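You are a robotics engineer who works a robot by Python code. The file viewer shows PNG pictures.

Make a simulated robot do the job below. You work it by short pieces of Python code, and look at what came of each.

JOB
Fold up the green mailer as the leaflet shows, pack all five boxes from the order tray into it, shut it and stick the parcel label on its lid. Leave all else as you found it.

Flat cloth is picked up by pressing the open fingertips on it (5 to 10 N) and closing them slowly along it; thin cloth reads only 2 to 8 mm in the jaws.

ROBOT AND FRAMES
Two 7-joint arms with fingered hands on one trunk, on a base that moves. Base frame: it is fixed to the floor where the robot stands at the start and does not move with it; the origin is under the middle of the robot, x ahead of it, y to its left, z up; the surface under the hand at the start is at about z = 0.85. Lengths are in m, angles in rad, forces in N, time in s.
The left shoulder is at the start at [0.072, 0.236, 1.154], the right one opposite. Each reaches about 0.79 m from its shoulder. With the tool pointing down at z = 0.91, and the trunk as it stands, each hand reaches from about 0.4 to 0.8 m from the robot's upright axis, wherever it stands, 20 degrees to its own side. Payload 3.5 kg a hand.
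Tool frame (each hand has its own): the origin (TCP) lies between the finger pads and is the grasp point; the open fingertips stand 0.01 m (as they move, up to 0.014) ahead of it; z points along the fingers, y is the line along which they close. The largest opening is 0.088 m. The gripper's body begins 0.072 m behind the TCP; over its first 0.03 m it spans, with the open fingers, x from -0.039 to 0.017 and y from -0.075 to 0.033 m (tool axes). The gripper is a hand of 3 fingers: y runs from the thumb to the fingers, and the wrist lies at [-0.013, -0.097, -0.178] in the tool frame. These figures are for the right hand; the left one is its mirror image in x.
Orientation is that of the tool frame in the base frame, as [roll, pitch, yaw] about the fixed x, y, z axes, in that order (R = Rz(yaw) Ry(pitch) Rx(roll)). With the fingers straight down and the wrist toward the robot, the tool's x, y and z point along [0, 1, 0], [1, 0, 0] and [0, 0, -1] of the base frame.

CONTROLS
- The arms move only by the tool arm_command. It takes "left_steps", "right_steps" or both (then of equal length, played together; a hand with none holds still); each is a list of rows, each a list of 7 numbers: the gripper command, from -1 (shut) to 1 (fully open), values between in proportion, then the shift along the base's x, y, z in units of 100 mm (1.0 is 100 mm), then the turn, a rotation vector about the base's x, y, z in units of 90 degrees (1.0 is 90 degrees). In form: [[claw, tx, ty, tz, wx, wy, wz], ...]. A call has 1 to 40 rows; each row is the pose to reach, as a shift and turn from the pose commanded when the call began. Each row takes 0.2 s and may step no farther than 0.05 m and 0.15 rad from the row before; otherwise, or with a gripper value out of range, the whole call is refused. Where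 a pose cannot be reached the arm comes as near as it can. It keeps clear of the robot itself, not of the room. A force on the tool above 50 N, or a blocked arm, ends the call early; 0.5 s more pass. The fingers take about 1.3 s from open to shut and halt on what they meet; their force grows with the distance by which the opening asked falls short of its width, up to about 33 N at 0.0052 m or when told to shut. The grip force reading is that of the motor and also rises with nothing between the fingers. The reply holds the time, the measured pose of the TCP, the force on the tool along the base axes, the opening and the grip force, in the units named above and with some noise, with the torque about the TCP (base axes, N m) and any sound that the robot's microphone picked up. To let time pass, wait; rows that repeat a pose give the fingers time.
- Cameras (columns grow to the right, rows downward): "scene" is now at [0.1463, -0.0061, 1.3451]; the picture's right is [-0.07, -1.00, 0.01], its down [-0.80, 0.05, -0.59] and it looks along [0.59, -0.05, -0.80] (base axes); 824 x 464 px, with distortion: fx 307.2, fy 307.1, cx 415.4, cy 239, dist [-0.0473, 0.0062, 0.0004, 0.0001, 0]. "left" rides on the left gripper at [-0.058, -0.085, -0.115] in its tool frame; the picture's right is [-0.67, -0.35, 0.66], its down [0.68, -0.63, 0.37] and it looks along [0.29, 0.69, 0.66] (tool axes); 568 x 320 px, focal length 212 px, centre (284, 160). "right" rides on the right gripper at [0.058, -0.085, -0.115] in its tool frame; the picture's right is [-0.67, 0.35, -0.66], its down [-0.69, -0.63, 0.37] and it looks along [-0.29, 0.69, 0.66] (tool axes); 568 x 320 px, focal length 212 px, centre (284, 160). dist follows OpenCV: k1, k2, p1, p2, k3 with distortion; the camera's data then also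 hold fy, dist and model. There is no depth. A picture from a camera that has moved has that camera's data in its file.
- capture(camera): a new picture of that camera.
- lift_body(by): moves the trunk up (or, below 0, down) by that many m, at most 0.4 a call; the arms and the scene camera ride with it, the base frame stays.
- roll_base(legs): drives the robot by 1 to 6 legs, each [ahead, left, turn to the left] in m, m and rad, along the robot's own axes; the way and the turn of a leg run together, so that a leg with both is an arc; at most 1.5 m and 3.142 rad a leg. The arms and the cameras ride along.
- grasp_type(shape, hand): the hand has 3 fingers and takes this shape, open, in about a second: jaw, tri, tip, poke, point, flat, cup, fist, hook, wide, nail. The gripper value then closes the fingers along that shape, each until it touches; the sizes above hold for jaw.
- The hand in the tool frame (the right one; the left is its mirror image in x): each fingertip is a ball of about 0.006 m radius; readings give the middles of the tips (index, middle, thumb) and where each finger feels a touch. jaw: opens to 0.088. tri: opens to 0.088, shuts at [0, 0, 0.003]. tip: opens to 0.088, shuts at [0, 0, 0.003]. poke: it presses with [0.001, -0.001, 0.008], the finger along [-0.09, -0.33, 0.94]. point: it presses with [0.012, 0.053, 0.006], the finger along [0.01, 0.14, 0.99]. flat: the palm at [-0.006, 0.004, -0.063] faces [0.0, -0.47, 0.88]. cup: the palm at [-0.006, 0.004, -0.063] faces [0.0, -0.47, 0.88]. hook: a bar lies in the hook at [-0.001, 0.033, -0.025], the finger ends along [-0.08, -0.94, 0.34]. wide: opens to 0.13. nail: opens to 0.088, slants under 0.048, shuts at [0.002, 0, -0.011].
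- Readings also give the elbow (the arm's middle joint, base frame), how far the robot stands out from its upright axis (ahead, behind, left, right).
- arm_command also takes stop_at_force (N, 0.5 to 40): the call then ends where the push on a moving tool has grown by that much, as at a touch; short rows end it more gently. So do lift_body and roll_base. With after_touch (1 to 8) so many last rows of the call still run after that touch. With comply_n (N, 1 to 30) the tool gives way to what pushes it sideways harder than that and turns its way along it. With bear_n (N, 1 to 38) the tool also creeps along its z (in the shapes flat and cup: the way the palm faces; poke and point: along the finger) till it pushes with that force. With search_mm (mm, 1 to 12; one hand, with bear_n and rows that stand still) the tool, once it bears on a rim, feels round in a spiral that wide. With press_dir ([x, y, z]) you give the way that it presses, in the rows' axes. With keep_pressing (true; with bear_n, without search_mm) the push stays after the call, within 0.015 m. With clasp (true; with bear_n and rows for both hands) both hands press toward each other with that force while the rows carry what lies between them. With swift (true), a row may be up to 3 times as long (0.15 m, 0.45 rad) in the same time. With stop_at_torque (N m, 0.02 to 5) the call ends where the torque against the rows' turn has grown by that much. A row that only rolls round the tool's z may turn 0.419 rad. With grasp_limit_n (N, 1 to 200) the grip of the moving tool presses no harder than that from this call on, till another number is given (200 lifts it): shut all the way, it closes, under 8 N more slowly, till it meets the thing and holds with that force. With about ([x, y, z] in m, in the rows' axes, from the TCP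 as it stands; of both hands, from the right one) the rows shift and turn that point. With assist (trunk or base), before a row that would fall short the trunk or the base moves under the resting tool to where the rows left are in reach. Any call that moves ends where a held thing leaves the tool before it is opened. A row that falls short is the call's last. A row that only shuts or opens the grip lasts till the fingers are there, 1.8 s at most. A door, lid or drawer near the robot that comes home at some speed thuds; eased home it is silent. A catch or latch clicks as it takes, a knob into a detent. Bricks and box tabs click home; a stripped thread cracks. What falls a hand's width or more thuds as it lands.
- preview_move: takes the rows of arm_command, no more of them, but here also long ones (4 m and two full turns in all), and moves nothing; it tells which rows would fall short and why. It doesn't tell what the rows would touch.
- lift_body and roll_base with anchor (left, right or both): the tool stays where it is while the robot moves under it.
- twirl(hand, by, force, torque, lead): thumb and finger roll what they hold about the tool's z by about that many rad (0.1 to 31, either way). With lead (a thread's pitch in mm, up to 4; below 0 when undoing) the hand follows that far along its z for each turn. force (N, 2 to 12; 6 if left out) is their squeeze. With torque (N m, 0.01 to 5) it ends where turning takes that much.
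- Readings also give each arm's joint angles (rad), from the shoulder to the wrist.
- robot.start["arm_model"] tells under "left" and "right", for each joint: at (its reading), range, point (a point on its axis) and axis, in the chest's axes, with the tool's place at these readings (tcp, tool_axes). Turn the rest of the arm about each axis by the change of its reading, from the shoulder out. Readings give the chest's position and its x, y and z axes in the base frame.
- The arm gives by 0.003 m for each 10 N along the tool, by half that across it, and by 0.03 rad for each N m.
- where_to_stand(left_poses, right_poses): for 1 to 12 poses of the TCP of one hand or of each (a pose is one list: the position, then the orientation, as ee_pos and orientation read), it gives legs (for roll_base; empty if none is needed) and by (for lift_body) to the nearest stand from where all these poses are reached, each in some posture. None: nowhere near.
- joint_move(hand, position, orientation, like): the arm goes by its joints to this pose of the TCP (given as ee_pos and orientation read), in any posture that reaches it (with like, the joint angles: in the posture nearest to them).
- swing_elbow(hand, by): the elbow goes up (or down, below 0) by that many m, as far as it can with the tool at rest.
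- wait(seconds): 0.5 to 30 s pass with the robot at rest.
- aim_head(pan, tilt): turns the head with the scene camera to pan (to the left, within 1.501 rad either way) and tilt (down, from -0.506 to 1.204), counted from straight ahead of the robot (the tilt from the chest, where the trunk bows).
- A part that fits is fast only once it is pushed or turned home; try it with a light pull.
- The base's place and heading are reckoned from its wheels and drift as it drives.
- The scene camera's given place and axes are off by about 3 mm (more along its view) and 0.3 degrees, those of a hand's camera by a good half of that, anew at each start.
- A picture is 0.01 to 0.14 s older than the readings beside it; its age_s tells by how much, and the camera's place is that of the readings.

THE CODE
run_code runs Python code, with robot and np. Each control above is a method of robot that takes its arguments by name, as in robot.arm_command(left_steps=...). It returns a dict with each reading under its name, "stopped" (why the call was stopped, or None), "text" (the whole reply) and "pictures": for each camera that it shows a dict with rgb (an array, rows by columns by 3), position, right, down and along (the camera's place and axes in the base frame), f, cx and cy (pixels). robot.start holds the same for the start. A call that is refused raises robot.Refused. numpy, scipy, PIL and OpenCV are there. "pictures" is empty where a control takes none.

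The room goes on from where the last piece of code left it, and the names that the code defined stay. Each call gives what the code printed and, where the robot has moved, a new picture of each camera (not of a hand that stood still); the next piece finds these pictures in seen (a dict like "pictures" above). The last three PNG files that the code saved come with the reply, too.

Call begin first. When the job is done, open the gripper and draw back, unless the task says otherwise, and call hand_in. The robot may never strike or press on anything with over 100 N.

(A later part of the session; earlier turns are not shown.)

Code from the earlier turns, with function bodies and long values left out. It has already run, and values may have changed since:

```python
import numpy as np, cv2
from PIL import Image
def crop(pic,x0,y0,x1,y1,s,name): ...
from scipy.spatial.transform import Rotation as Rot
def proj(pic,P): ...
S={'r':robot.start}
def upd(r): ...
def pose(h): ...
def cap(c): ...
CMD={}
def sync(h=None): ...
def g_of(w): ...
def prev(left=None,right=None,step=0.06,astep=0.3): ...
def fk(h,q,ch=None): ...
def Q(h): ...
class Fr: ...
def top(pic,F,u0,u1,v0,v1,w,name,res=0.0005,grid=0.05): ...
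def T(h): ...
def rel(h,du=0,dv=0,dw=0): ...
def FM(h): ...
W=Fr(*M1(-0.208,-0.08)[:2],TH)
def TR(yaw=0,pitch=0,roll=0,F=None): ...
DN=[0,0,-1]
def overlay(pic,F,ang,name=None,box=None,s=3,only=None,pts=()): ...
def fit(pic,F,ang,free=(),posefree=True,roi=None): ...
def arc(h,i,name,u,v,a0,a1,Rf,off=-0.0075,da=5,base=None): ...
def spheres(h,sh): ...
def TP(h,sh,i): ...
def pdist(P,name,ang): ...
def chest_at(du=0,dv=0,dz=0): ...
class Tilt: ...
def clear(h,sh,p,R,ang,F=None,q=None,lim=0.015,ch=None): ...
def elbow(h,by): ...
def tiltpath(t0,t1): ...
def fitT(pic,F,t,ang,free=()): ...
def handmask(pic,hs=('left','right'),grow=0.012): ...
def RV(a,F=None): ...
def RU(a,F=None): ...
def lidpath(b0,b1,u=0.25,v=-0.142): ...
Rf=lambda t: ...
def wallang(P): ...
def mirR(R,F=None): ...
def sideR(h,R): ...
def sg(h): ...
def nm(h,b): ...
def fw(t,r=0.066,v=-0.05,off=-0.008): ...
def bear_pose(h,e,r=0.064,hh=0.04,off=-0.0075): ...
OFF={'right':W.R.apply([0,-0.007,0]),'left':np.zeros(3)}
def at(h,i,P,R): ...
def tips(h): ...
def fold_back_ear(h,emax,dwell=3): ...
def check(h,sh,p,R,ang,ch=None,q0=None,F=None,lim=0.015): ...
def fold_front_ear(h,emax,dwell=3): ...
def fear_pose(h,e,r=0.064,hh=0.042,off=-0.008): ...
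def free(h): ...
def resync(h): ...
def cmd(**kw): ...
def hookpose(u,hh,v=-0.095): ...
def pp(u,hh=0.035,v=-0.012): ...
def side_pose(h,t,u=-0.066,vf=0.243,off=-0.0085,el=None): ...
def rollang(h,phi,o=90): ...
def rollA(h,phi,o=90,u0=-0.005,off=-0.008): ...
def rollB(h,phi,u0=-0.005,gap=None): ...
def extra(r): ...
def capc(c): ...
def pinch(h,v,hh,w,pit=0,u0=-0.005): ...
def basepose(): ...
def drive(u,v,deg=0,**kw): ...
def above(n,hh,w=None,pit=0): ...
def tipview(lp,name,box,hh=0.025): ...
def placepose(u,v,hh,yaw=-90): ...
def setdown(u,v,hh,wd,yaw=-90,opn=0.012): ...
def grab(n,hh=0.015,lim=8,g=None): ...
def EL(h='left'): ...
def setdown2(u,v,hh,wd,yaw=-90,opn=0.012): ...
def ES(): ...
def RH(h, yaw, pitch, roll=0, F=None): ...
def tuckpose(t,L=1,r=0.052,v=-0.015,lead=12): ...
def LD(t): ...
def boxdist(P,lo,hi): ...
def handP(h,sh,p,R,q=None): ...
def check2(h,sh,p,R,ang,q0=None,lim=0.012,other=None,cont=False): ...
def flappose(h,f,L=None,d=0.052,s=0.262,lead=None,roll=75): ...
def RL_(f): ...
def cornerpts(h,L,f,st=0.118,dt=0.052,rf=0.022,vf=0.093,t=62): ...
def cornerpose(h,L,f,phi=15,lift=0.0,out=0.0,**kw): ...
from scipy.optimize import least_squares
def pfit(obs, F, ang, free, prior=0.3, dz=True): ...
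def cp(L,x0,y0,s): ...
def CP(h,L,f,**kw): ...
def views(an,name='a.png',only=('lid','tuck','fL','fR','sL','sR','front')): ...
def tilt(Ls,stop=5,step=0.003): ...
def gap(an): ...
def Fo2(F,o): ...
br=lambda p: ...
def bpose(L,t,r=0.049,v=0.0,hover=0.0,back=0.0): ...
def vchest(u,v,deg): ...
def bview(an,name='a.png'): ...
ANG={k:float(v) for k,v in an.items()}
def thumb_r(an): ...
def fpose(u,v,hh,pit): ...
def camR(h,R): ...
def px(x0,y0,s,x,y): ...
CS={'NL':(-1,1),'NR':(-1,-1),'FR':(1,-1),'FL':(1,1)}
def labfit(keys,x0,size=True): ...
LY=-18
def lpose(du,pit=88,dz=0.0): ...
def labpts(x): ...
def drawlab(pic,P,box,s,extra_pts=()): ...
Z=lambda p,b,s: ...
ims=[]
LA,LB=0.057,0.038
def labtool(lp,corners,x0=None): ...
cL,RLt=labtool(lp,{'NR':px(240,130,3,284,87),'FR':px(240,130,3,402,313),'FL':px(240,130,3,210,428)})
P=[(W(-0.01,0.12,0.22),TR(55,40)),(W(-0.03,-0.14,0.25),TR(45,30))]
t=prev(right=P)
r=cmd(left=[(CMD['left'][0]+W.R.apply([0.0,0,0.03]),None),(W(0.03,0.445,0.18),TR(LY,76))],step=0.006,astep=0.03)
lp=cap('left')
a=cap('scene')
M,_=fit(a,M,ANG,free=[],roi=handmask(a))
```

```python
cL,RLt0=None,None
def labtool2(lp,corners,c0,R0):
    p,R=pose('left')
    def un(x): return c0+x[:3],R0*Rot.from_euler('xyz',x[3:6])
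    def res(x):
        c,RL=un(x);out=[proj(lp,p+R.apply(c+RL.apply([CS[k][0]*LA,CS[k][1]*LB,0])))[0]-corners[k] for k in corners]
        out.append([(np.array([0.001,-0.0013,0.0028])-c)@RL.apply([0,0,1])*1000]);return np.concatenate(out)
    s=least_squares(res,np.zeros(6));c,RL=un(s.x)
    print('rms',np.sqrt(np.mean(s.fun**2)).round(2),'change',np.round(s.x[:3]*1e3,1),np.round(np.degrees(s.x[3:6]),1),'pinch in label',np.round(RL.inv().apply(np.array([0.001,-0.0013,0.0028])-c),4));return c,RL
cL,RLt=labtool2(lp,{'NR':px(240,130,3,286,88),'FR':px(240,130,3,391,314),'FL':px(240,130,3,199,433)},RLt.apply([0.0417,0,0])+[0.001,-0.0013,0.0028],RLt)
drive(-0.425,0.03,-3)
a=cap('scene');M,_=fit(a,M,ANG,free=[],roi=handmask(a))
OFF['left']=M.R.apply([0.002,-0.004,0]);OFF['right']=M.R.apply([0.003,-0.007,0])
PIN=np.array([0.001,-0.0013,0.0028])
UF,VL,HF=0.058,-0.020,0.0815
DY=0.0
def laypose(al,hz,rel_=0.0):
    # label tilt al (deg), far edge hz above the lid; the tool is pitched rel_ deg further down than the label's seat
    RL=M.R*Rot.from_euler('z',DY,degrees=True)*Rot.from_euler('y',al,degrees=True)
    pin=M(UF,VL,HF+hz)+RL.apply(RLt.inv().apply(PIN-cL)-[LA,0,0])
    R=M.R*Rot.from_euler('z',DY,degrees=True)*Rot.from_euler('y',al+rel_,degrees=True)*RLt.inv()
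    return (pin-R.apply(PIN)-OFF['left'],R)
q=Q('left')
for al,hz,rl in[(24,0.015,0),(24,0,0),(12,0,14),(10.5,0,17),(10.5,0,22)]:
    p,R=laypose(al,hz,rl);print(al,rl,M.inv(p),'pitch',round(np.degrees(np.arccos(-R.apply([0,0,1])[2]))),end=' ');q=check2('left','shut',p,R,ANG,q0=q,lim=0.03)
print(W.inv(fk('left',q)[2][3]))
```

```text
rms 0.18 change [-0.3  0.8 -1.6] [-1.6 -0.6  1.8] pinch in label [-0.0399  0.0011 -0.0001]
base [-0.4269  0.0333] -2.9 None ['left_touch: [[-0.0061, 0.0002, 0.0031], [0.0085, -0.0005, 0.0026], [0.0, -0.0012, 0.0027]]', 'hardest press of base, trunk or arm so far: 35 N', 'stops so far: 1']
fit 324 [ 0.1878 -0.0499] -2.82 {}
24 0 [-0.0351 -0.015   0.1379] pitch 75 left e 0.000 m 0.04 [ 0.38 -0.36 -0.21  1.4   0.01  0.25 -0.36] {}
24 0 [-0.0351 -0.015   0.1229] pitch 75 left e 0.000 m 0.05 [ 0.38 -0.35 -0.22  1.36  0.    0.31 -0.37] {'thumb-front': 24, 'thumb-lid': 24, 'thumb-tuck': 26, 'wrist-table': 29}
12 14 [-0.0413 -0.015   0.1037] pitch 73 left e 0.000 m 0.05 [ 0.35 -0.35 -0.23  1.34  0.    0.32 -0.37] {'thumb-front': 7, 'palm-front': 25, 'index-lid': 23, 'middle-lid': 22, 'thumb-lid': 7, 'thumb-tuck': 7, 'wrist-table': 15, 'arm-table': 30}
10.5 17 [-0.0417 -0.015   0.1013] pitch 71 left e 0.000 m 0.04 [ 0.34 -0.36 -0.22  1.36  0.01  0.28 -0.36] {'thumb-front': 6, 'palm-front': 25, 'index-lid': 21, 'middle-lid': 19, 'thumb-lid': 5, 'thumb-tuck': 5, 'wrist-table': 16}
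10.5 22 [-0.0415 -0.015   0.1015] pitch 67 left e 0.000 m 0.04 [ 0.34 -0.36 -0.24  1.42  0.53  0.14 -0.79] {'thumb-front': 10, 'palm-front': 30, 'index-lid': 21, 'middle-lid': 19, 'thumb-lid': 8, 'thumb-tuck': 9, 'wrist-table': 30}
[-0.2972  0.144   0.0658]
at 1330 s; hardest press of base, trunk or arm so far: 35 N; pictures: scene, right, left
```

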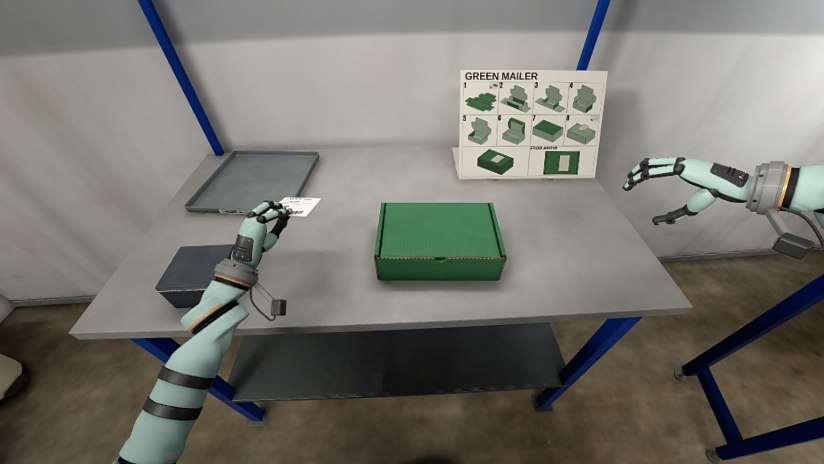

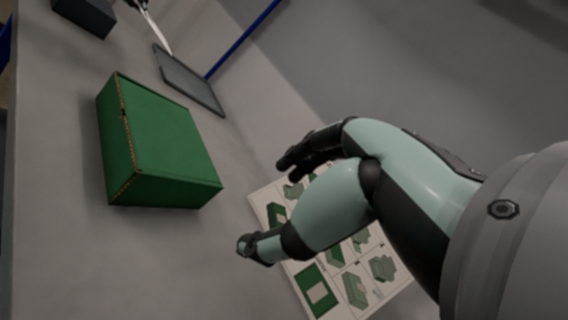

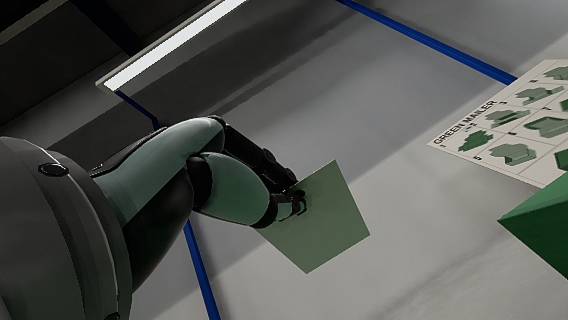

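```python
drive(-0.42,-0.10,-3)
a=cap('scene');M,_=fit(a,M,ANG,free=[],roi=handmask(a));print(S['r'].get('left_touch'),W.inv(pose('left')[0]))
q=Q('left')
for al,hz,rl in[(28,0.015,0),(28,0,0),(19,0,11),(11,0,20)]:
    p,R=laypose(al,hz,rl);print(al,rl,M.inv(p),'pitch',round(np.degrees(np.arccos(-R.apply([0,0,1])[2]))),end=' ');q=check2('left','shut',p,R,ANG,q0=q,lim=0.03)
P=[laypose(27,0.04),laypose(28,0.015)]
t=prev(left=P+[laypose(28,0),laypose(11,0,20)])
if 'every row' in t:
    r=cmd(left=P,step=0.008,astep=0.03);print(r['stopped'],r.get('left_touch'),Q('left'),EL())
cmd(right=[(None,None,-1,3)],grasp_limit_n=5)
RRp=RH('right',60,15)
P=[(M(0.03,-0.16,0.19),RRp)]
t=prev(right=P+[(M(0.04,-0.02,0.095),RRp)])
if 'every row' in t: cmd(right=P);print(Q('right'),ES())
lp=cap('left');rp=cap('right');a=cap('scene')
```

```text
base [-0.4202 -0.1   ] -3.0 None ['left_touch: [[-0.0064, -0.0002, 0.0032], [0.0091, -0.0008, 0.0031], [0.0013, -0.0016, 0.0031]]', 'hardest press of base, trunk or arm so far: 35 N', 'stops so far: 1']
fit 310 [ 0.1858 -0.0481] -3.11 {}
[[-0.0064, -0.0002, 0.0032], [0.0091, -0.0008, 0.0031], [0.0013, -0.0016, 0.0031]] [0.1396 0.1089 0.1802]
28 0 [-0.032  -0.015   0.1441] pitch 71 left e 0.000 m 0.39 [ 0.27 -0.01 -0.21  1.77 -0.25 -0.05  0.4 ] {}
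28 0 [-0.032  -0.015   0.1291] pitch 71 left e 0.000 m 0.38 [ 0.25 -0.02 -0.2   1.72 -0.28  0.01  0.38] {}
19 11 [-0.038  -0.015   0.1153] pitch 69 left e 0.000 m 0.38 [ 0.23 -0.02 -0.21  1.73 -0.27 -0.    0.38] {'thumb-front': 21, 'thumb-lid': 21, 'thumb-tuck': 21}
11 20 [-0.0414 -0.015   0.1022] pitch 68 left e 0.000 m 0.38 [ 0.21 -0.02 -0.22  1.72 -0.28  0.01  0.38] {'thumb-front': 9, 'palm-front': 29, 'index-lid': 22, 'middle-lid': 20, 'thumb-lid': 8, 'thumb-tuck': 9, 'wrist-table': 27}
every row is in reach
left fingertips at the last pose, as now bent (base frame): [[0.486, -0.365, 0.954], [0.493, -0.353, 0.952], [0.484, -0.358, 0.946]]
None [[-0.0051, -0.0011, 0.0027], [0.0083, -0.0016, 0.0027], [-0.0001, -0.0006, 0.0032]] [ 0.258 -0.007 -0.218  1.784 -0.239 -0.051  0.384] [-0.291  0.119  0.04 ]
every row is in reach
right fingertips at the last pose, as now bent (base frame): [[0.559, -0.38, 0.942], [0.569, -0.392, 0.942], [0.559, -0.388, 0.942]]
[ 1.977  0.778 -2.164  1.248  0.014  0.525  1.7  ] {'left': [-0.294, 0.116, 0.04], 'right': [-0.102, -0.438, 0.454]}
at 1344 s; hardest press of base, trunk or arm so far: 35 N; pictures: scene, right, left
```

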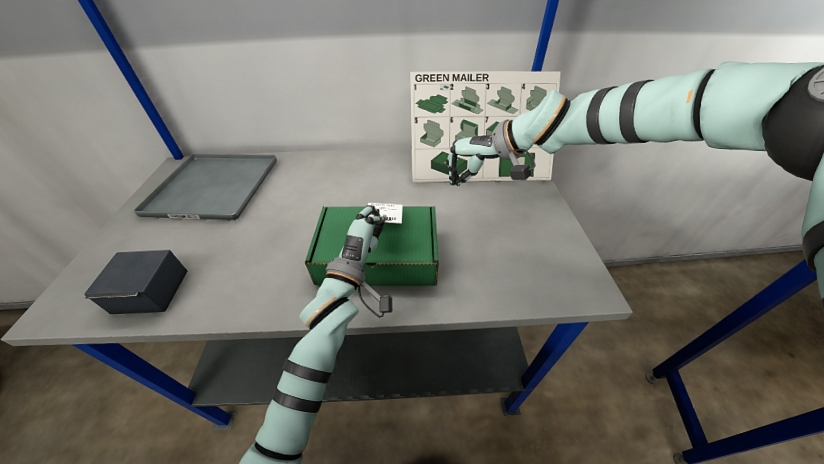

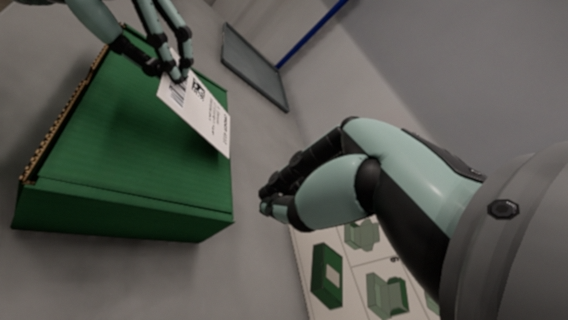

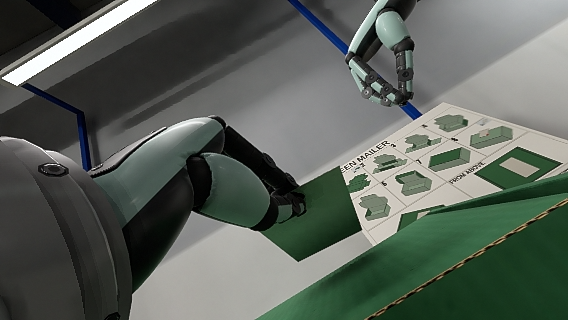

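```python
crop(br(rp),0,20,260,260,4,'a.png');crop(a,295,190,450,295,7,'b.png');crop(br(lp),250,150,400,280,6,'c.png')
```

```text
at 1344 s; hardest press of base, trunk or arm so far: 35 N; pictures: a.png, b.png, c.png
```

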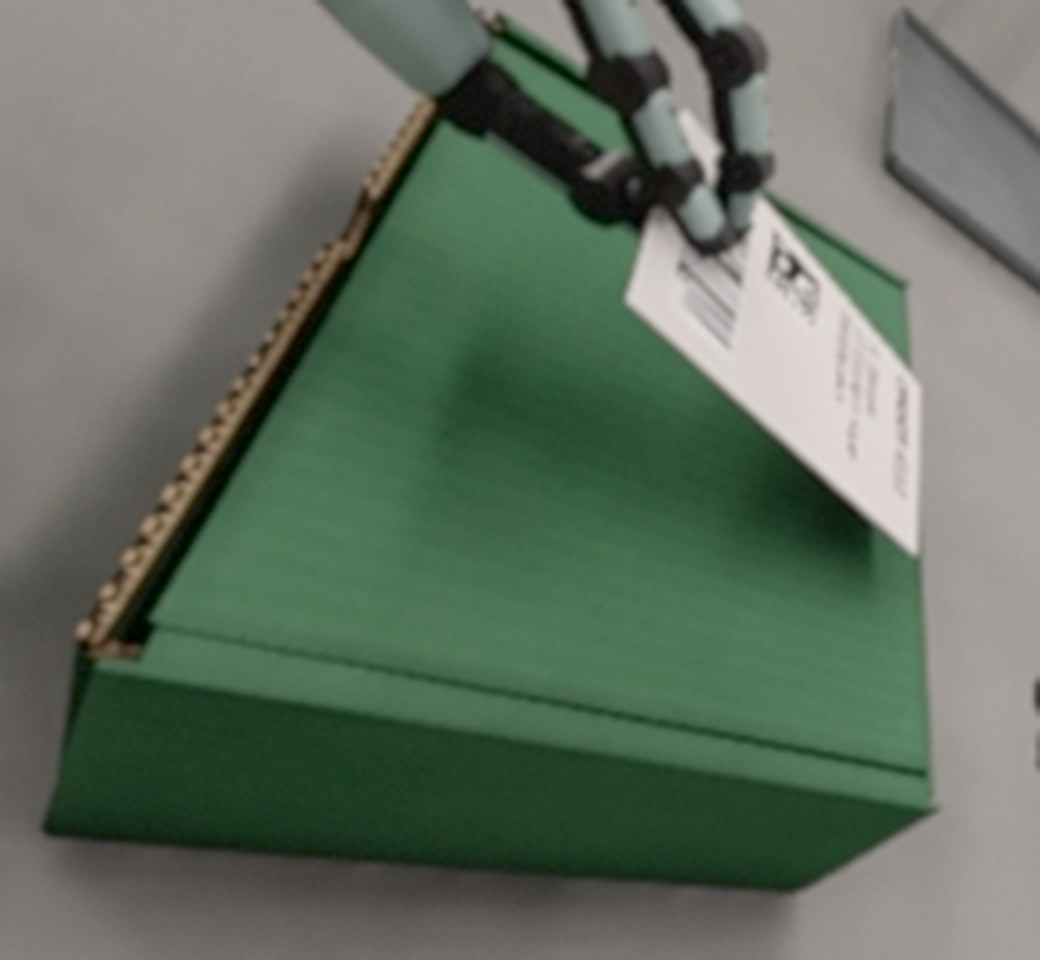

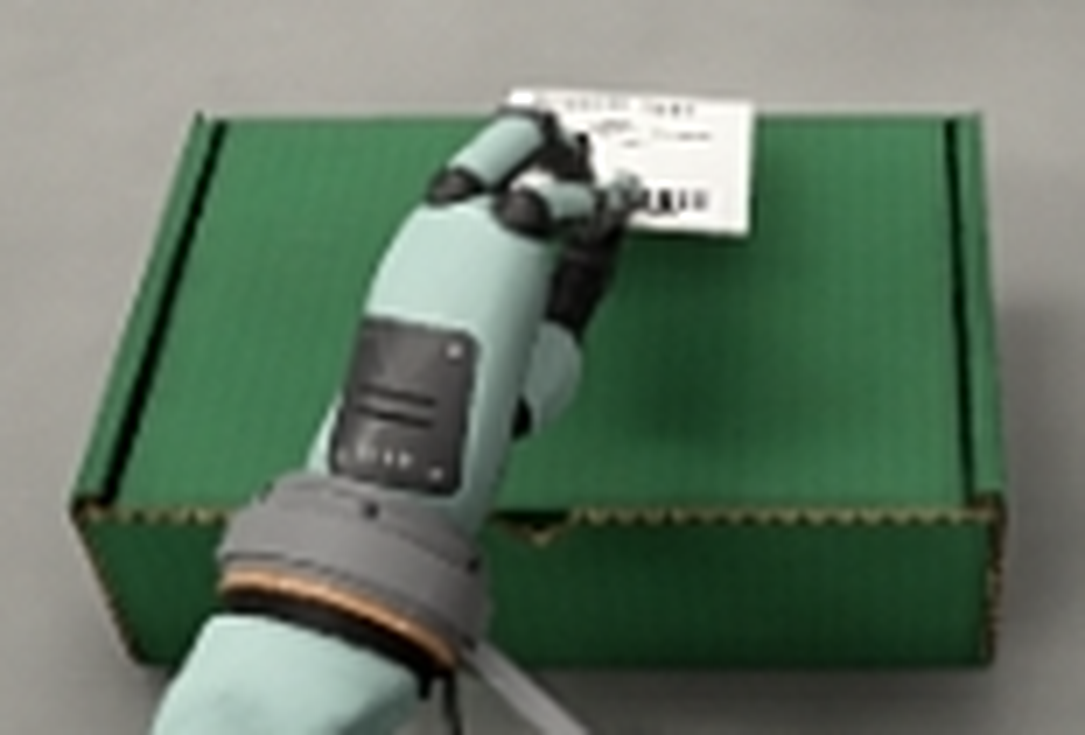

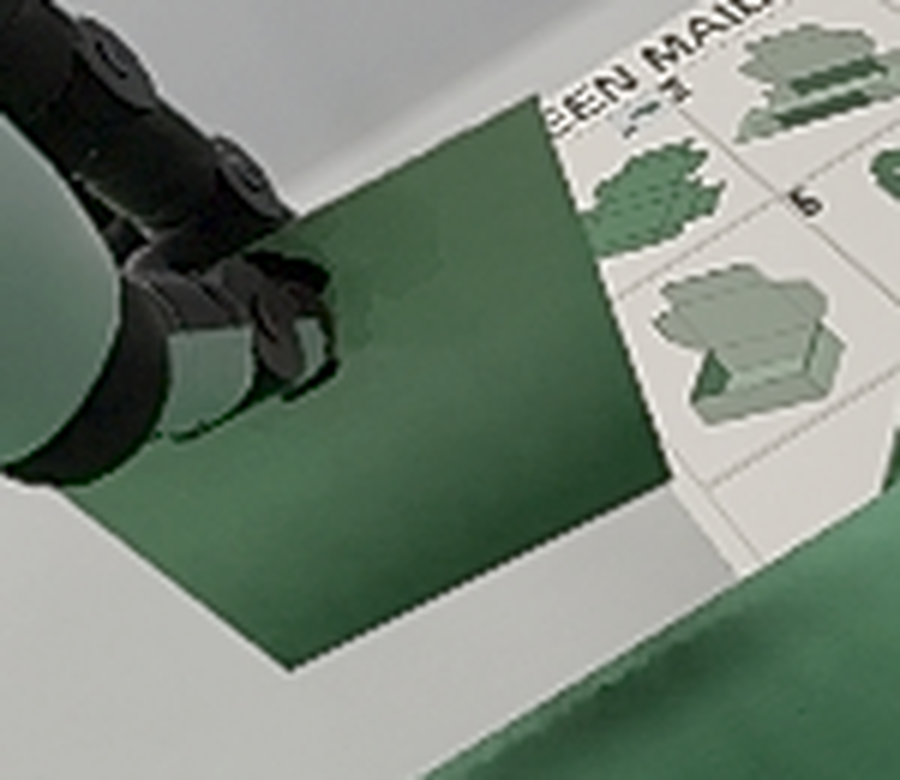

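```python
BP={'bRt':(0.0855,-0.130,0.081),'bLt':(0.0855,0.130,0.081),'fRb':(-0.086,-0.132,0.001),'fLb':(-0.086,0.132,0.001),'bRb':(0.085,-0.132,0.001),'lidR':(-0.081,-0.1195,0.078),'lidL':(-0.081,0.1195,0.078),'fRt':(-0.087,-0.131,0.080),'fLt':(-0.087,0.131,0.080)}
def labM(obs,x0):
    ks=list(obs)
    def L(x): R=Rot.from_euler('xyz',x[3:6]);return {c:x[:3]+R.apply([s[0]*LA,s[1]*LB,0]) for c,s in CS.items()}
    def res(x):
        P={**{k:np.array(v) for k,v in BP.items()},**L(x)};out=[]
        for i,k in enumerate(ks):
            y=x[6+4*i:10+4*i];pic,d=obs[k]
            for c in d: out+=list(proj(pic,M(*(Rot.from_euler('z',y[3]).apply(P[c])+y[:3])))[0]-d[c])
            out+=list(y*[20,20,200,20])
        return np.array(out)
    s=least_squares(res,np.r_[x0,np.zeros(4*len(ks))]);P=L(s.x)
    print('rms',np.sqrt(np.mean(s.fun**2)).round(2),'centre',np.round(s.x[:3],4),'rpy',np.round(np.degrees(s.x[3:6]),1),{k:np.round(s.x[6+4*i:10+4*i]*[1e3,1e3,1e3,57.3],1) for i,k in enumerate(ks)})
    print({c:np.round(P[c],4) for c in P});return s.x
def pxs(d,x0,y0,s): return {k:np.array(px(x0,y0,s,*v)) for k,v in d.items()}
oR=pxs({'bRt':(937,808),'bLt':(906,283),'fRb':(45,830),'bRb':(795,892),'lidR':(150,622),'fRt':(82,640),'NL':(682,110),'NR':(625,299),'FR':(917,558),'FL':(922,383)},0,20,4)
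oS=pxs({'bRt':(968,116),'bLt':(200,114),'fRb':(993,663),'fLb':(140,662),'fRt':(1002,508),'fLt':(75,508),'FL':(510,90),'FR':(755,102),'NR':(749,236)},295,190,7)
xm=labM({'right':(rp,oR),'scene':(a,oS)},[0.008,-0.02,0.123,0,0.49,0])
cL,RLt=labtool2(lp,pxs({'NR':(539,94),'FR':(672,478),'FL':(290,670)},250,150,6),cL,RLt)
p,R=pose('left');print('from left hand',M.inv(p+R.apply(cL)+OFF['left']),np.round((M.R.inv()*R*RLt).as_euler('xyz',degrees=True),1))
```

```text
rms 1.12 centre [ 0.013  -0.0212  0.1259] rpy [ 5.6 21.4  2.1] {'right': array([-6.3,  6.8, -1.3, -0.4]), 'scene': array([ 3.7,  0.7, -3.3,  0.2])}
{'NL': array([-0.04  ,  0.0148,  0.1502]), 'NR': array([-0.04  , -0.0609,  0.1432]), 'FR': array([ 0.0661, -0.0571,  0.1017]), 'FL': array([0.0661, 0.0186, 0.1086])}
rms 0.1 change [3.2 4.3 3.9] [ 4.  -6.6  2. ] pinch in label [-0.0442  0.0009 -0.0001]
from left hand [ 0.0128 -0.0185  0.1268] [ 5.  21.4  1.9]
at 1344 s; hardest press of base, trunk or arm so far: 35 N; pictures: none, as the robot has not moved
```

```python
OFF['left']=M.R.apply([0.002,-0.0065,0]);OFF['right']=M.R.apply([0.006,-0.007,0.001])
for al,hz,rl in[(22,0,0),(11,0,13)]:
    p,R=laypose(al,hz,rl);print(al,rl,M.inv(p),'pitch',round(np.degrees(np.arccos(-R.apply([0,0,1])[2]))),end=' ');check2('left','shut',p,R,ANG,lim=0.03)
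r=cmd(left=[laypose(22,0.008),laypose(22,0.001),laypose(17,0,6),laypose(12,0,12)],step=0.003,astep=0.03,stop_at_force=3);print(r['stopped'],r.get('left_touch'),FM('left'),T('left'))
lp=cap('left');rp=cap('right');a=cap('scene')
crop(br(rp),0,20,260,260,4,'a.png');crop(a,295,190,450,295,7,'b.png')
```

```text
22 0 [-0.0402 -0.0124  0.1216] pitch 72 left e 0.000 m 0.35 [ 0.22 -0.05 -0.19  1.72 -0.25  0.07  0.38] {'thumb-front': 25, 'thumb-lid': 25, 'thumb-tuck': 26}
11 13 [-0.0456 -0.0124  0.1031] pitch 70 left e 0.000 m 0.35 [ 0.19 -0.05 -0.2   1.71 -0.25  0.07  0.38] {'thumb-front': 7, 'palm-front': 29, 'index-lid': 23, 'middle-lid': 20, 'thumb-lid': 8, 'thumb-tuck': 8, 'wrist-table': 22}
None [[-0.0037, -0.0019, 0.0041], [0.0091, -0.0002, 0.0041], [0.0005, -0.0018, 0.001]] [0.9544 0.2986 0.8   ] [[-0.041  -0.0238  0.105 ]
 [-0.0359 -0.0126  0.1048]
 [-0.0435 -0.02    0.0972]]
at 1348 s; hardest press of base, trunk or arm so far: 35 N; pictures: scene, left, a.png, b.png
```

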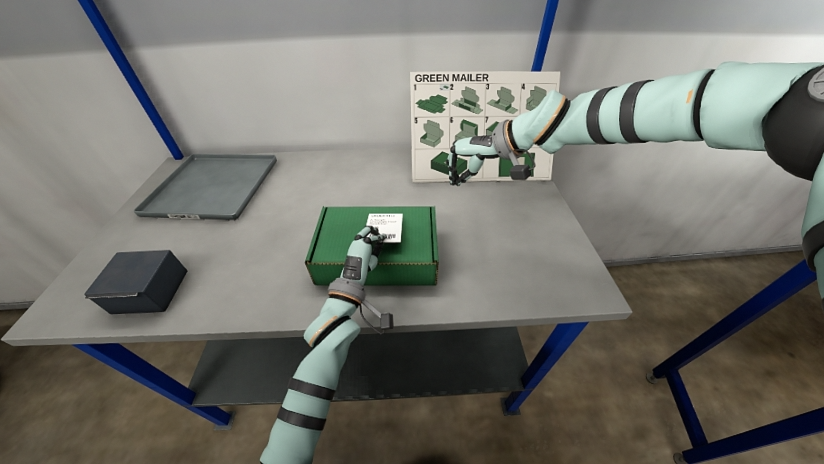

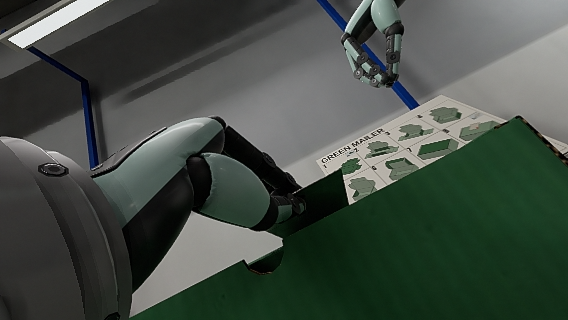

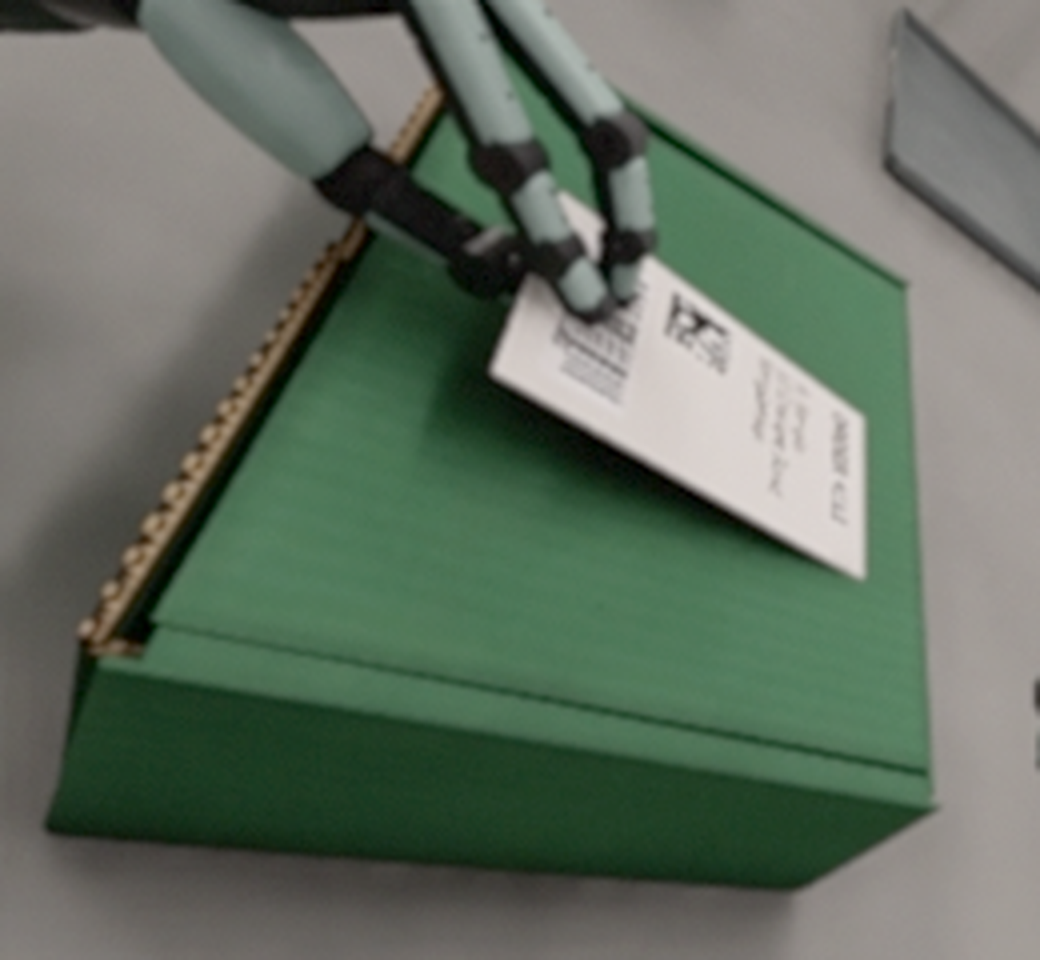

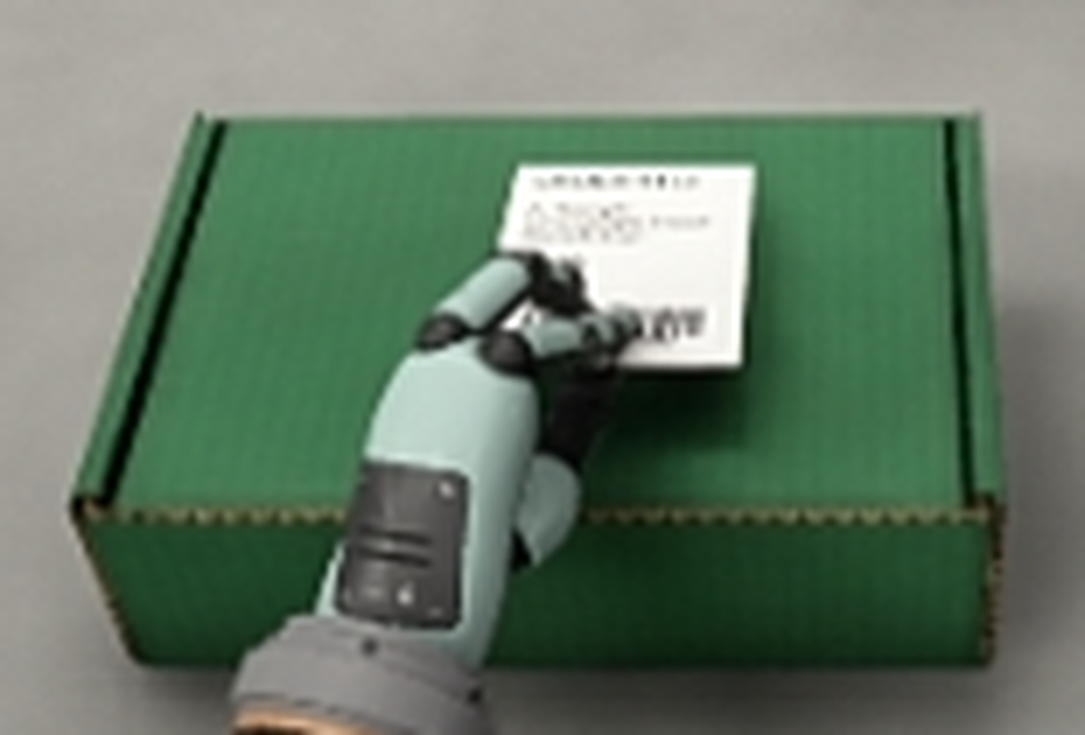

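```python
oR.update(pxs({'NL':(561,192),'NR':(489,374),'FR':(865,581),'FL':(865,415)},0,20,4))
oS.update(pxs({'FL':(519,165),'FR':(757,166),'NR':(741,366)},295,190,7))
xm=labM({'right':(rp,oR),'scene':(a,oS)},[0.003,-0.02,0.093,0,0.2,0])
```

```text
rms 1.12 centre [ 0.0028 -0.0199  0.0936] rpy [ 1.4 11.1  0.4] {'right': array([-6.5,  6.5, -1.1, -0.3]), 'scene': array([ 3.5,  0.3, -3. ,  0.2])}
{'NL': array([-0.0531,  0.0178,  0.1055]), 'NR': array([-0.053 , -0.0582,  0.1037]), 'FR': array([ 0.0588, -0.0575,  0.0817]), 'FL': array([0.0587, 0.0185, 0.0836])}
at 1348 s; hardest press of base, trunk or arm so far: 35 N; pictures: none, as the robot has not moved
```

```python
RRp=RH('right',78,12);TS=np.array(S['r']['right_fingertips']);print(TS)
def rpress(u,v,hh,R=None):
    R=R or RRp;t=R.apply(TS);i=int(np.argmin(t[:,2]));return (M(u,v,hh)-t[i]-OFF['right'],R)
oL_=handP('left','shut',*CMD['left'],Q('left'))
check2('right','shut',*rpress(0.045,-0.022,0.091),ANG,other=oL_)
P=[rpress(0.045,-0.06,0.14),rpress(0.045,-0.022,0.102)]
t=prev(right=P+[rpress(0.045,-0.022,0.08)])
if 'every row' in t:
    cmd(right=P,step=0.015)
    r=cmd(right=[rpress(0.045,-0.022,0.086)],step=0.001,stop_at_force=1.8);print(r['stopped'],T('right'),S['r'].get('right_touch'))
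    r=cmd(right=[(None,None,None,4)],bear_n=2.5,keep_pressing=True,press_dir=DN);print(T('right'),FM('right'),S['r'].get('right_touch'),S['r'].get('left_touch'))
lp=cap('left');rp=cap('right');a=cap('scene');crop(a,295,190,450,295,7,'b.png')
```

```text
[[ 0.005   0.0024  0.0031]
 [-0.0099  0.001   0.003 ]
 [-0.0002 -0.0041  0.0013]]
right e 0.003 m 0.18 [ 1.63  0.08 -2.07  0.21 -0.25  1.12  1.47] {'index-lid': 5, 'middle-lid': 5, 'thumb-lid': 2}
       other 0.054
right hand would fall short: row 4 (row 4: the arm is stretched; short by 0.023 m and 0.0 rad; the last pose is in reach with the trunk moved by -0.1 m; with assist the robot looks for a place from which the rows are in reach)
right fingertips at the last pose, as now bent (base frame): [[0.549, -0.373, 0.929], [0.562, -0.381, 0.929], [0.551, -0.381, 0.929]]
at 1348 s; hardest press of base, trunk or arm so far: 35 N; pictures: scene, b.png
```

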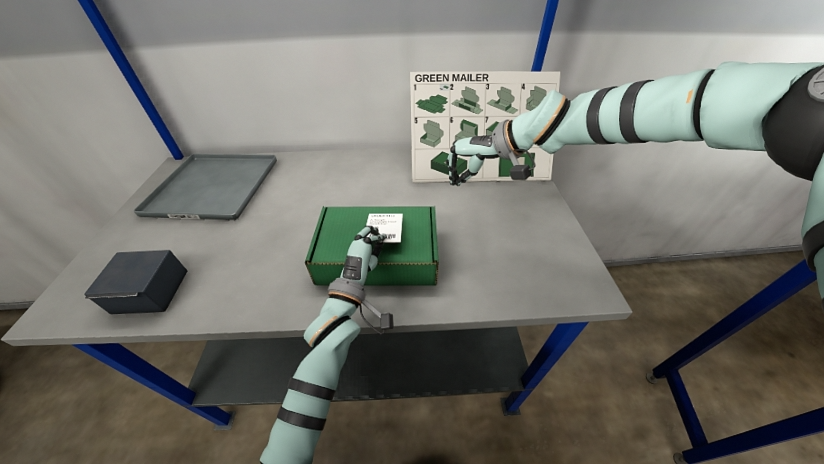

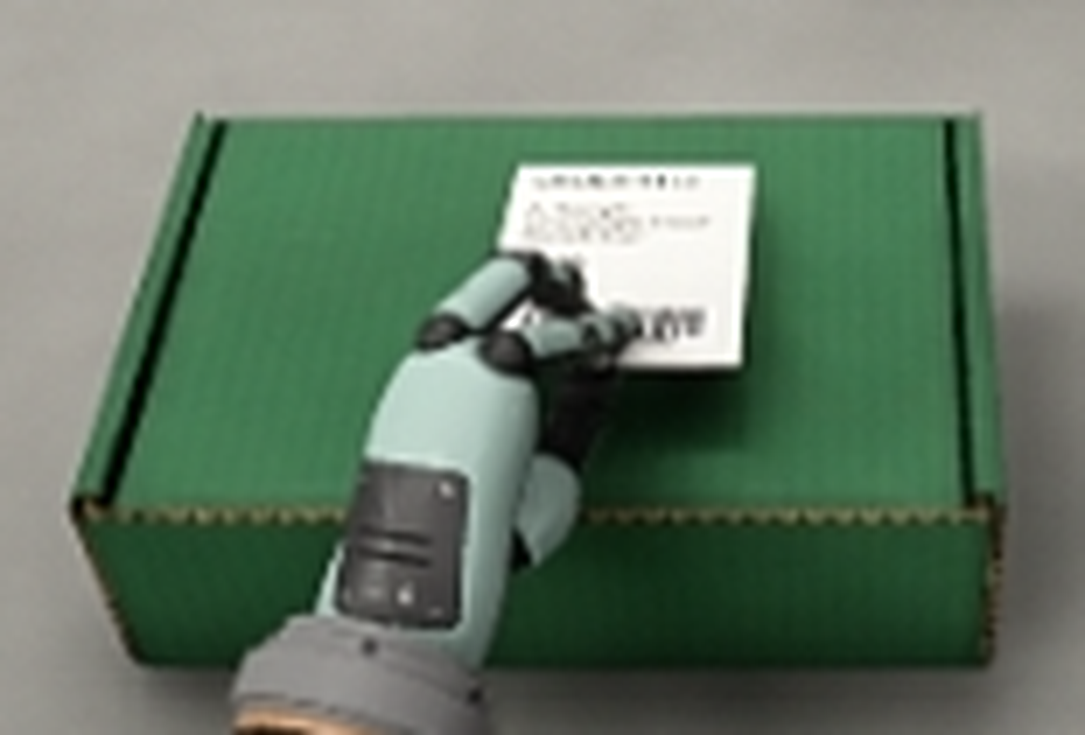

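```python
for yaw,pit,roll in[(60,15,0),(60,30,0),(50,30,0),(65,25,-15),(70,35,-20),(45,40,0)]:
    R=RH('right',yaw,pit,roll);print(yaw,pit,roll,end=' ');check2('right','shut',*rpress(0.045,-0.022,0.088,R),ANG,other=oL_,lim=-1)
```

```text
60 15 0 right e 0.000 m 0.44 [ 1.79  0.3  -2.12  0.86  0.09  0.39  1.79] {}
       other 0.047
60 30 0 right e 0.000 m 0.82 [ 1.52  0.42 -1.69  0.91  0.07  0.29  1.43] {}
       other 0.054
50 30 0 right e 0.000 m 0.86 [ 1.51  0.45 -1.65  1.08  0.11 -0.05  1.6 ] {}
       other 0.048
65 25 -15 right e 0.000 m 0.80 [ 1.59  0.44 -1.77  1.   -0.02  0.18  1.39] {}
       other 0.053
70 35 -20 right e 0.000 m 0.83 [ 1.38  0.43 -1.44  0.94 -0.15  0.35  1.01] {}
       other 0.047
45 40 0 right e 0.000 m 0.85 [ 1.23  0.44 -1.26  1.16 -0.13 -0.19  1.52] {}
       other 0.040
at 1348 s; hardest press of base, trunk or arm so far: 35 N; pictures: none, as the robot has not moved
```

```python
RRp=RH('right',62,28,-5)
P=[rpress(0.045,-0.06,0.14),rpress(0.045,-0.022,0.102)]
t=prev(right=P+[rpress(0.045,-0.022,0.08)])
if 'every row' in t:
    cmd(right=P,step=0.015)
    r=cmd(right=[rpress(0.045,-0.022,0.086)],step=0.001,stop_at_force=1.8);print(r['stopped'],T('right'),S['r'].get('right_touch'))
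    r=cmd(right=[(None,None,None,4)],bear_n=2.5,keep_pressing=True,press_dir=DN);print(T('right'),FM('right'),S['r'].get('right_touch'),S['r'].get('left_touch'))
lp=cap('left');rp=cap('right');a=cap('scene');crop(a,295,190,450,295,7,'b.png')
```

```text
every row is in reach
right fingertips at the last pose, as now bent (base frame): [[0.563, -0.373, 0.929], [0.572, -0.384, 0.93], [0.562, -0.381, 0.928]]
stopped in row 10 (right hand): the force on the tool changed by as much as was asked; the commanded pose now lies on the row's line, as far along as the tool got [[ 0.0431 -0.0132  0.0951]
 [ 0.0556 -0.0214  0.0959]
 [ 0.0452 -0.0216  0.0932]] None
[[ 0.0428 -0.0138  0.0947]
 [ 0.0553 -0.022   0.0955]
 [ 0.0449 -0.0222  0.0928]] [0.1389 0.1587 1.94  ] None [[-0.0035, -0.002, 0.0036], [0.0094, -0.0002, 0.0043], [0.0004, -0.0019, 0.0003]]
at 1354 s; hardest press of base, trunk or arm so far: 35 N; pictures: scene, right, b.png
```

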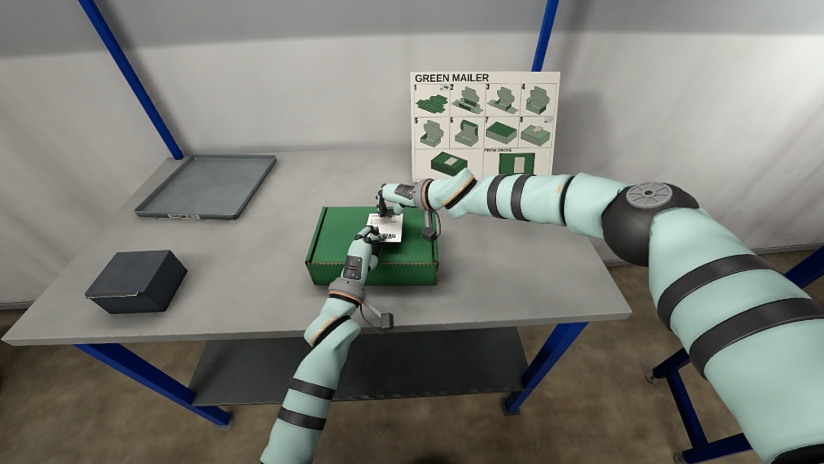

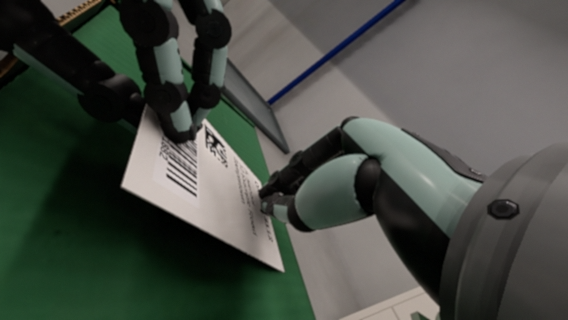

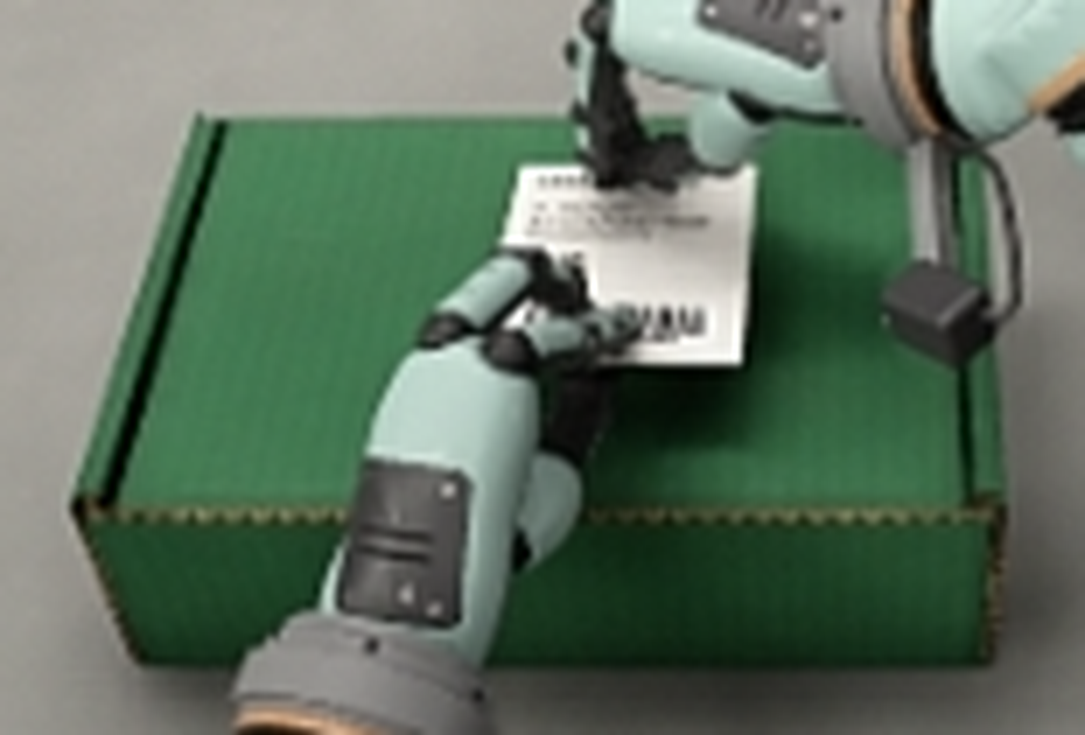

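```python
r=cmd(left=[(rel('left',0,0,0.0025),None,g_of(0.008),5)]);print(T('left'),S['r'].get('left_touch'),FM('left'),FM('right'))
rp1=cap('right')
r=cmd(left=[(rel('left',-0.012,0,0),None)],step=0.002,stop_at_force=3);print(r['stopped'],S['r'].get('left_touch'),T('right')[2],FM('right'))
rp2=cap('right')
r=cmd(left=[(rel('left',-0.016,0,0),None)],step=0.002,stop_at_force=3);print(r['stopped'],S['r'].get('left_touch'),T('right')[2],FM('right'))
rp3=cap('right')
Image.fromarray(np.hstack([Z(p,(0,20,320,320),2) for p in(rp1,rp2,rp3)])).save('a.png');a=cap('scene');crop(a,295,190,450,295,7,'b.png')
```

```text
[[-0.0375 -0.0225  0.1146]
 [-0.0334 -0.0105  0.1147]
 [-0.0449 -0.0196  0.0955]] [None, None, [0.0003, -0.0058, 0.0009]] [ 1.0434  1.6886 -0.2   ] [ 0.0182 -0.7278  2.5   ]
None [None, None, [0.001, -0.0063, 0.0032]] [ 0.0462 -0.0196  0.0932] [-0.6979 -0.1136  2.3   ]
None None [ 0.0448 -0.0211  0.088 ] [-0.2863 -0.0896  1.4   ]
at 1360 s; hardest press of base, trunk or arm so far: 35 N; pictures: scene, right, left, a.png, b.png
```

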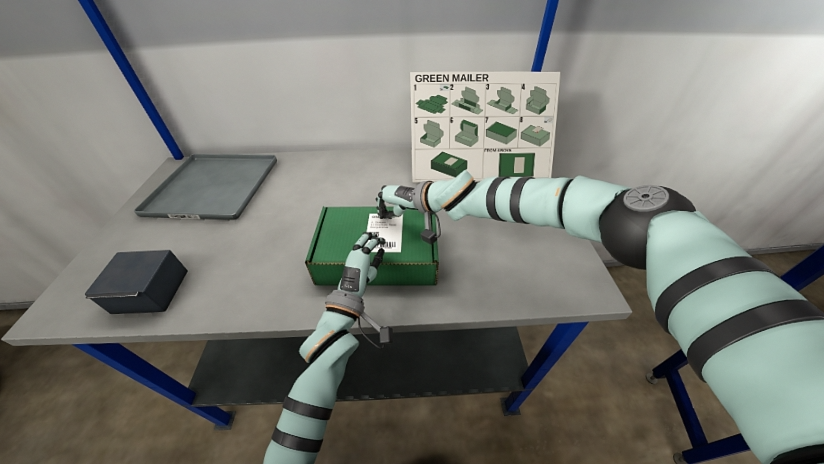

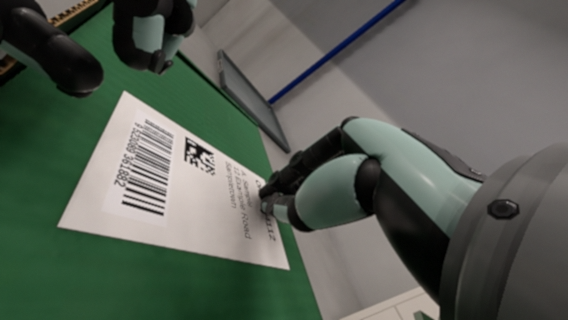

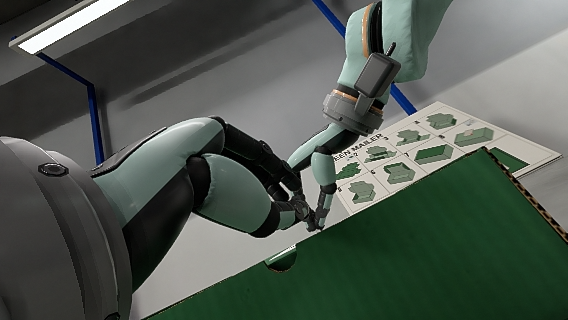

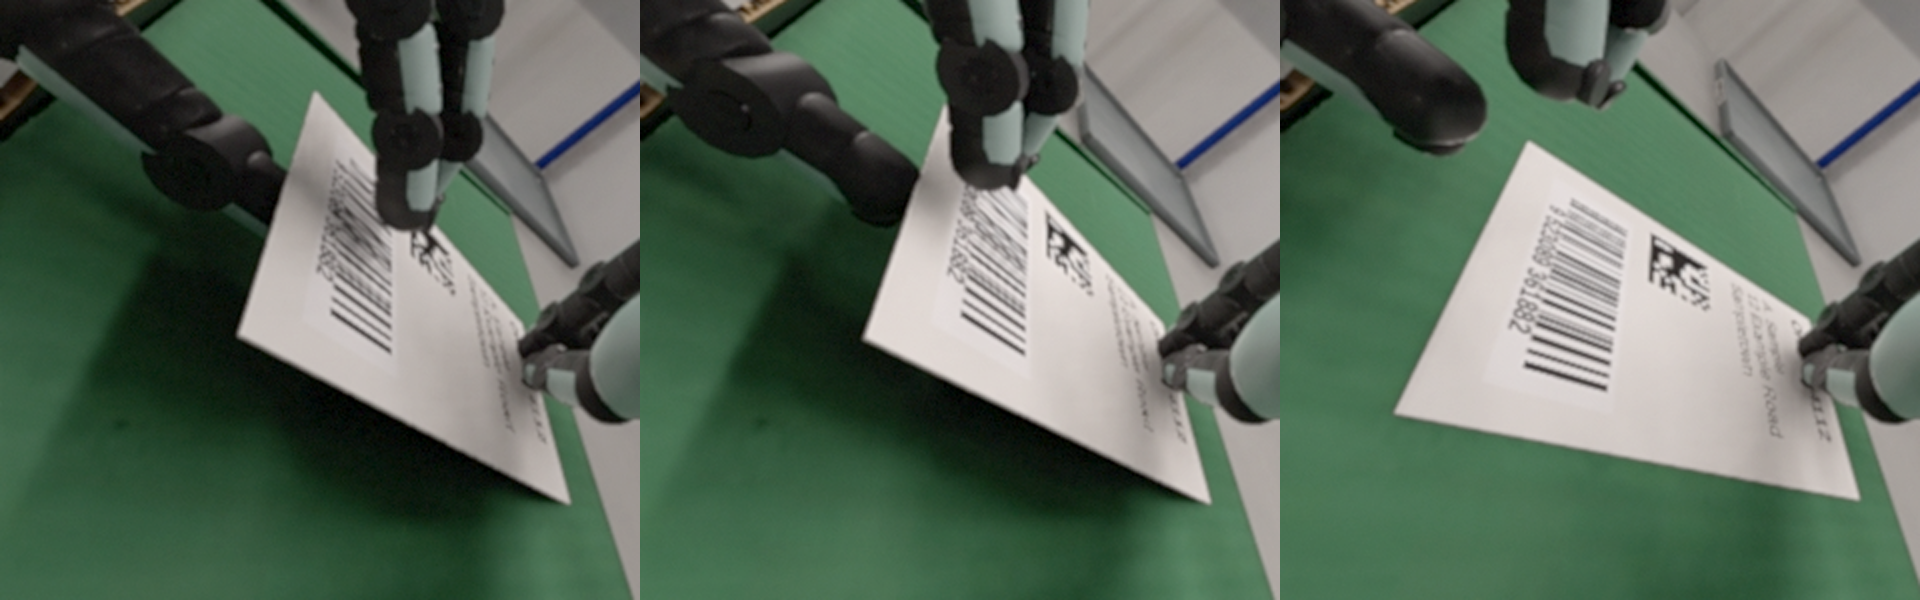

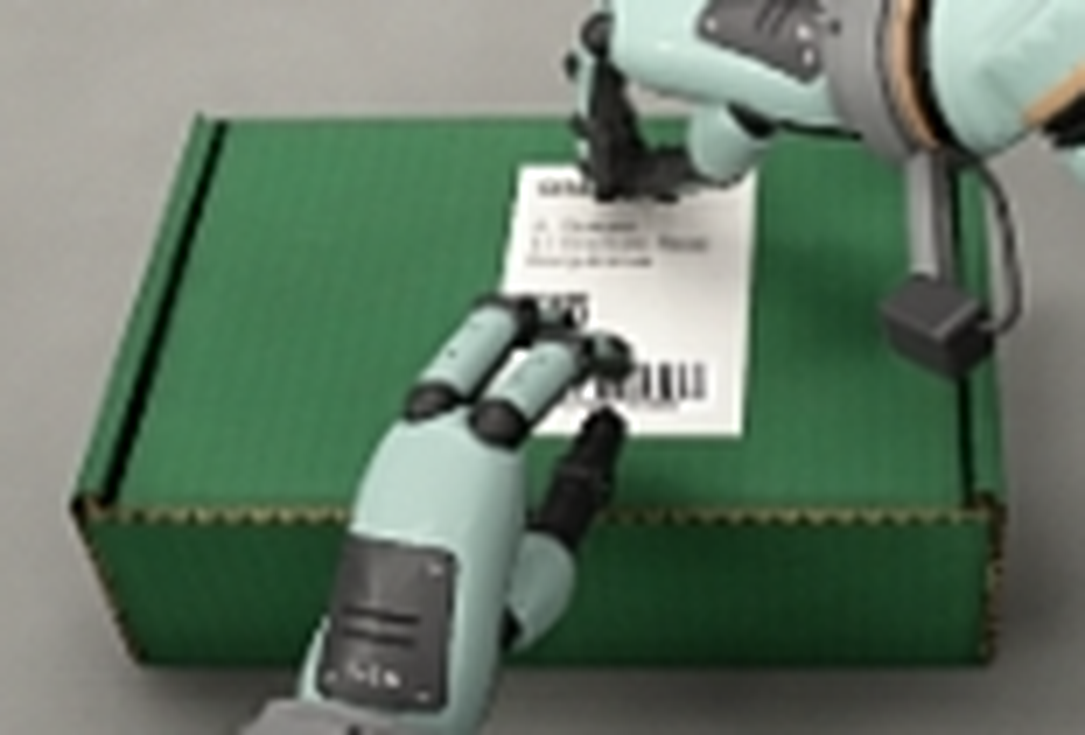

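```python
P=[(rel('left',-0.02,0.005,0.025),None),(M(-0.13,0.10,0.17),RH('left',20,55)),(M(-0.10,0.27,0.24),RH('left',20,35),1.0)]
t=prev(left=P)
cmd(left=P[:1],step=0.008)
if 'every row' in t: cmd(left=P[1:])
sync('right')
cmd(right=[(rel('right',0,0,0.015),None)],step=0.003);cmd(right=[(M(0.03,-0.16,0.19),RH('right',60,15))],step=0.02)
rp=cap('right');a=cap('scene');crop(br(rp),0,20,260,260,4,'a.png');crop(a,295,190,450,295,7,'b.png')
top(a,M,-0.12,0.12,-0.16,0.16,0.079,'c.png',res=0.0003,grid=0.02);print(ES())
```

```text
every row is in reach
left fingertips at the last pose, as now bent (base frame): [[0.519, -0.078, 1.093], [0.528, -0.067, 1.093], [0.509, -0.064, 1.082]]
{'left': [-0.32, 0.434, 0.326], 'right': [-0.105, -0.437, 0.454]}
at 1369 s; hardest press of base, trunk or arm so far: 35 N; pictures: scene, right, left, a.png, b.png, c.png
```

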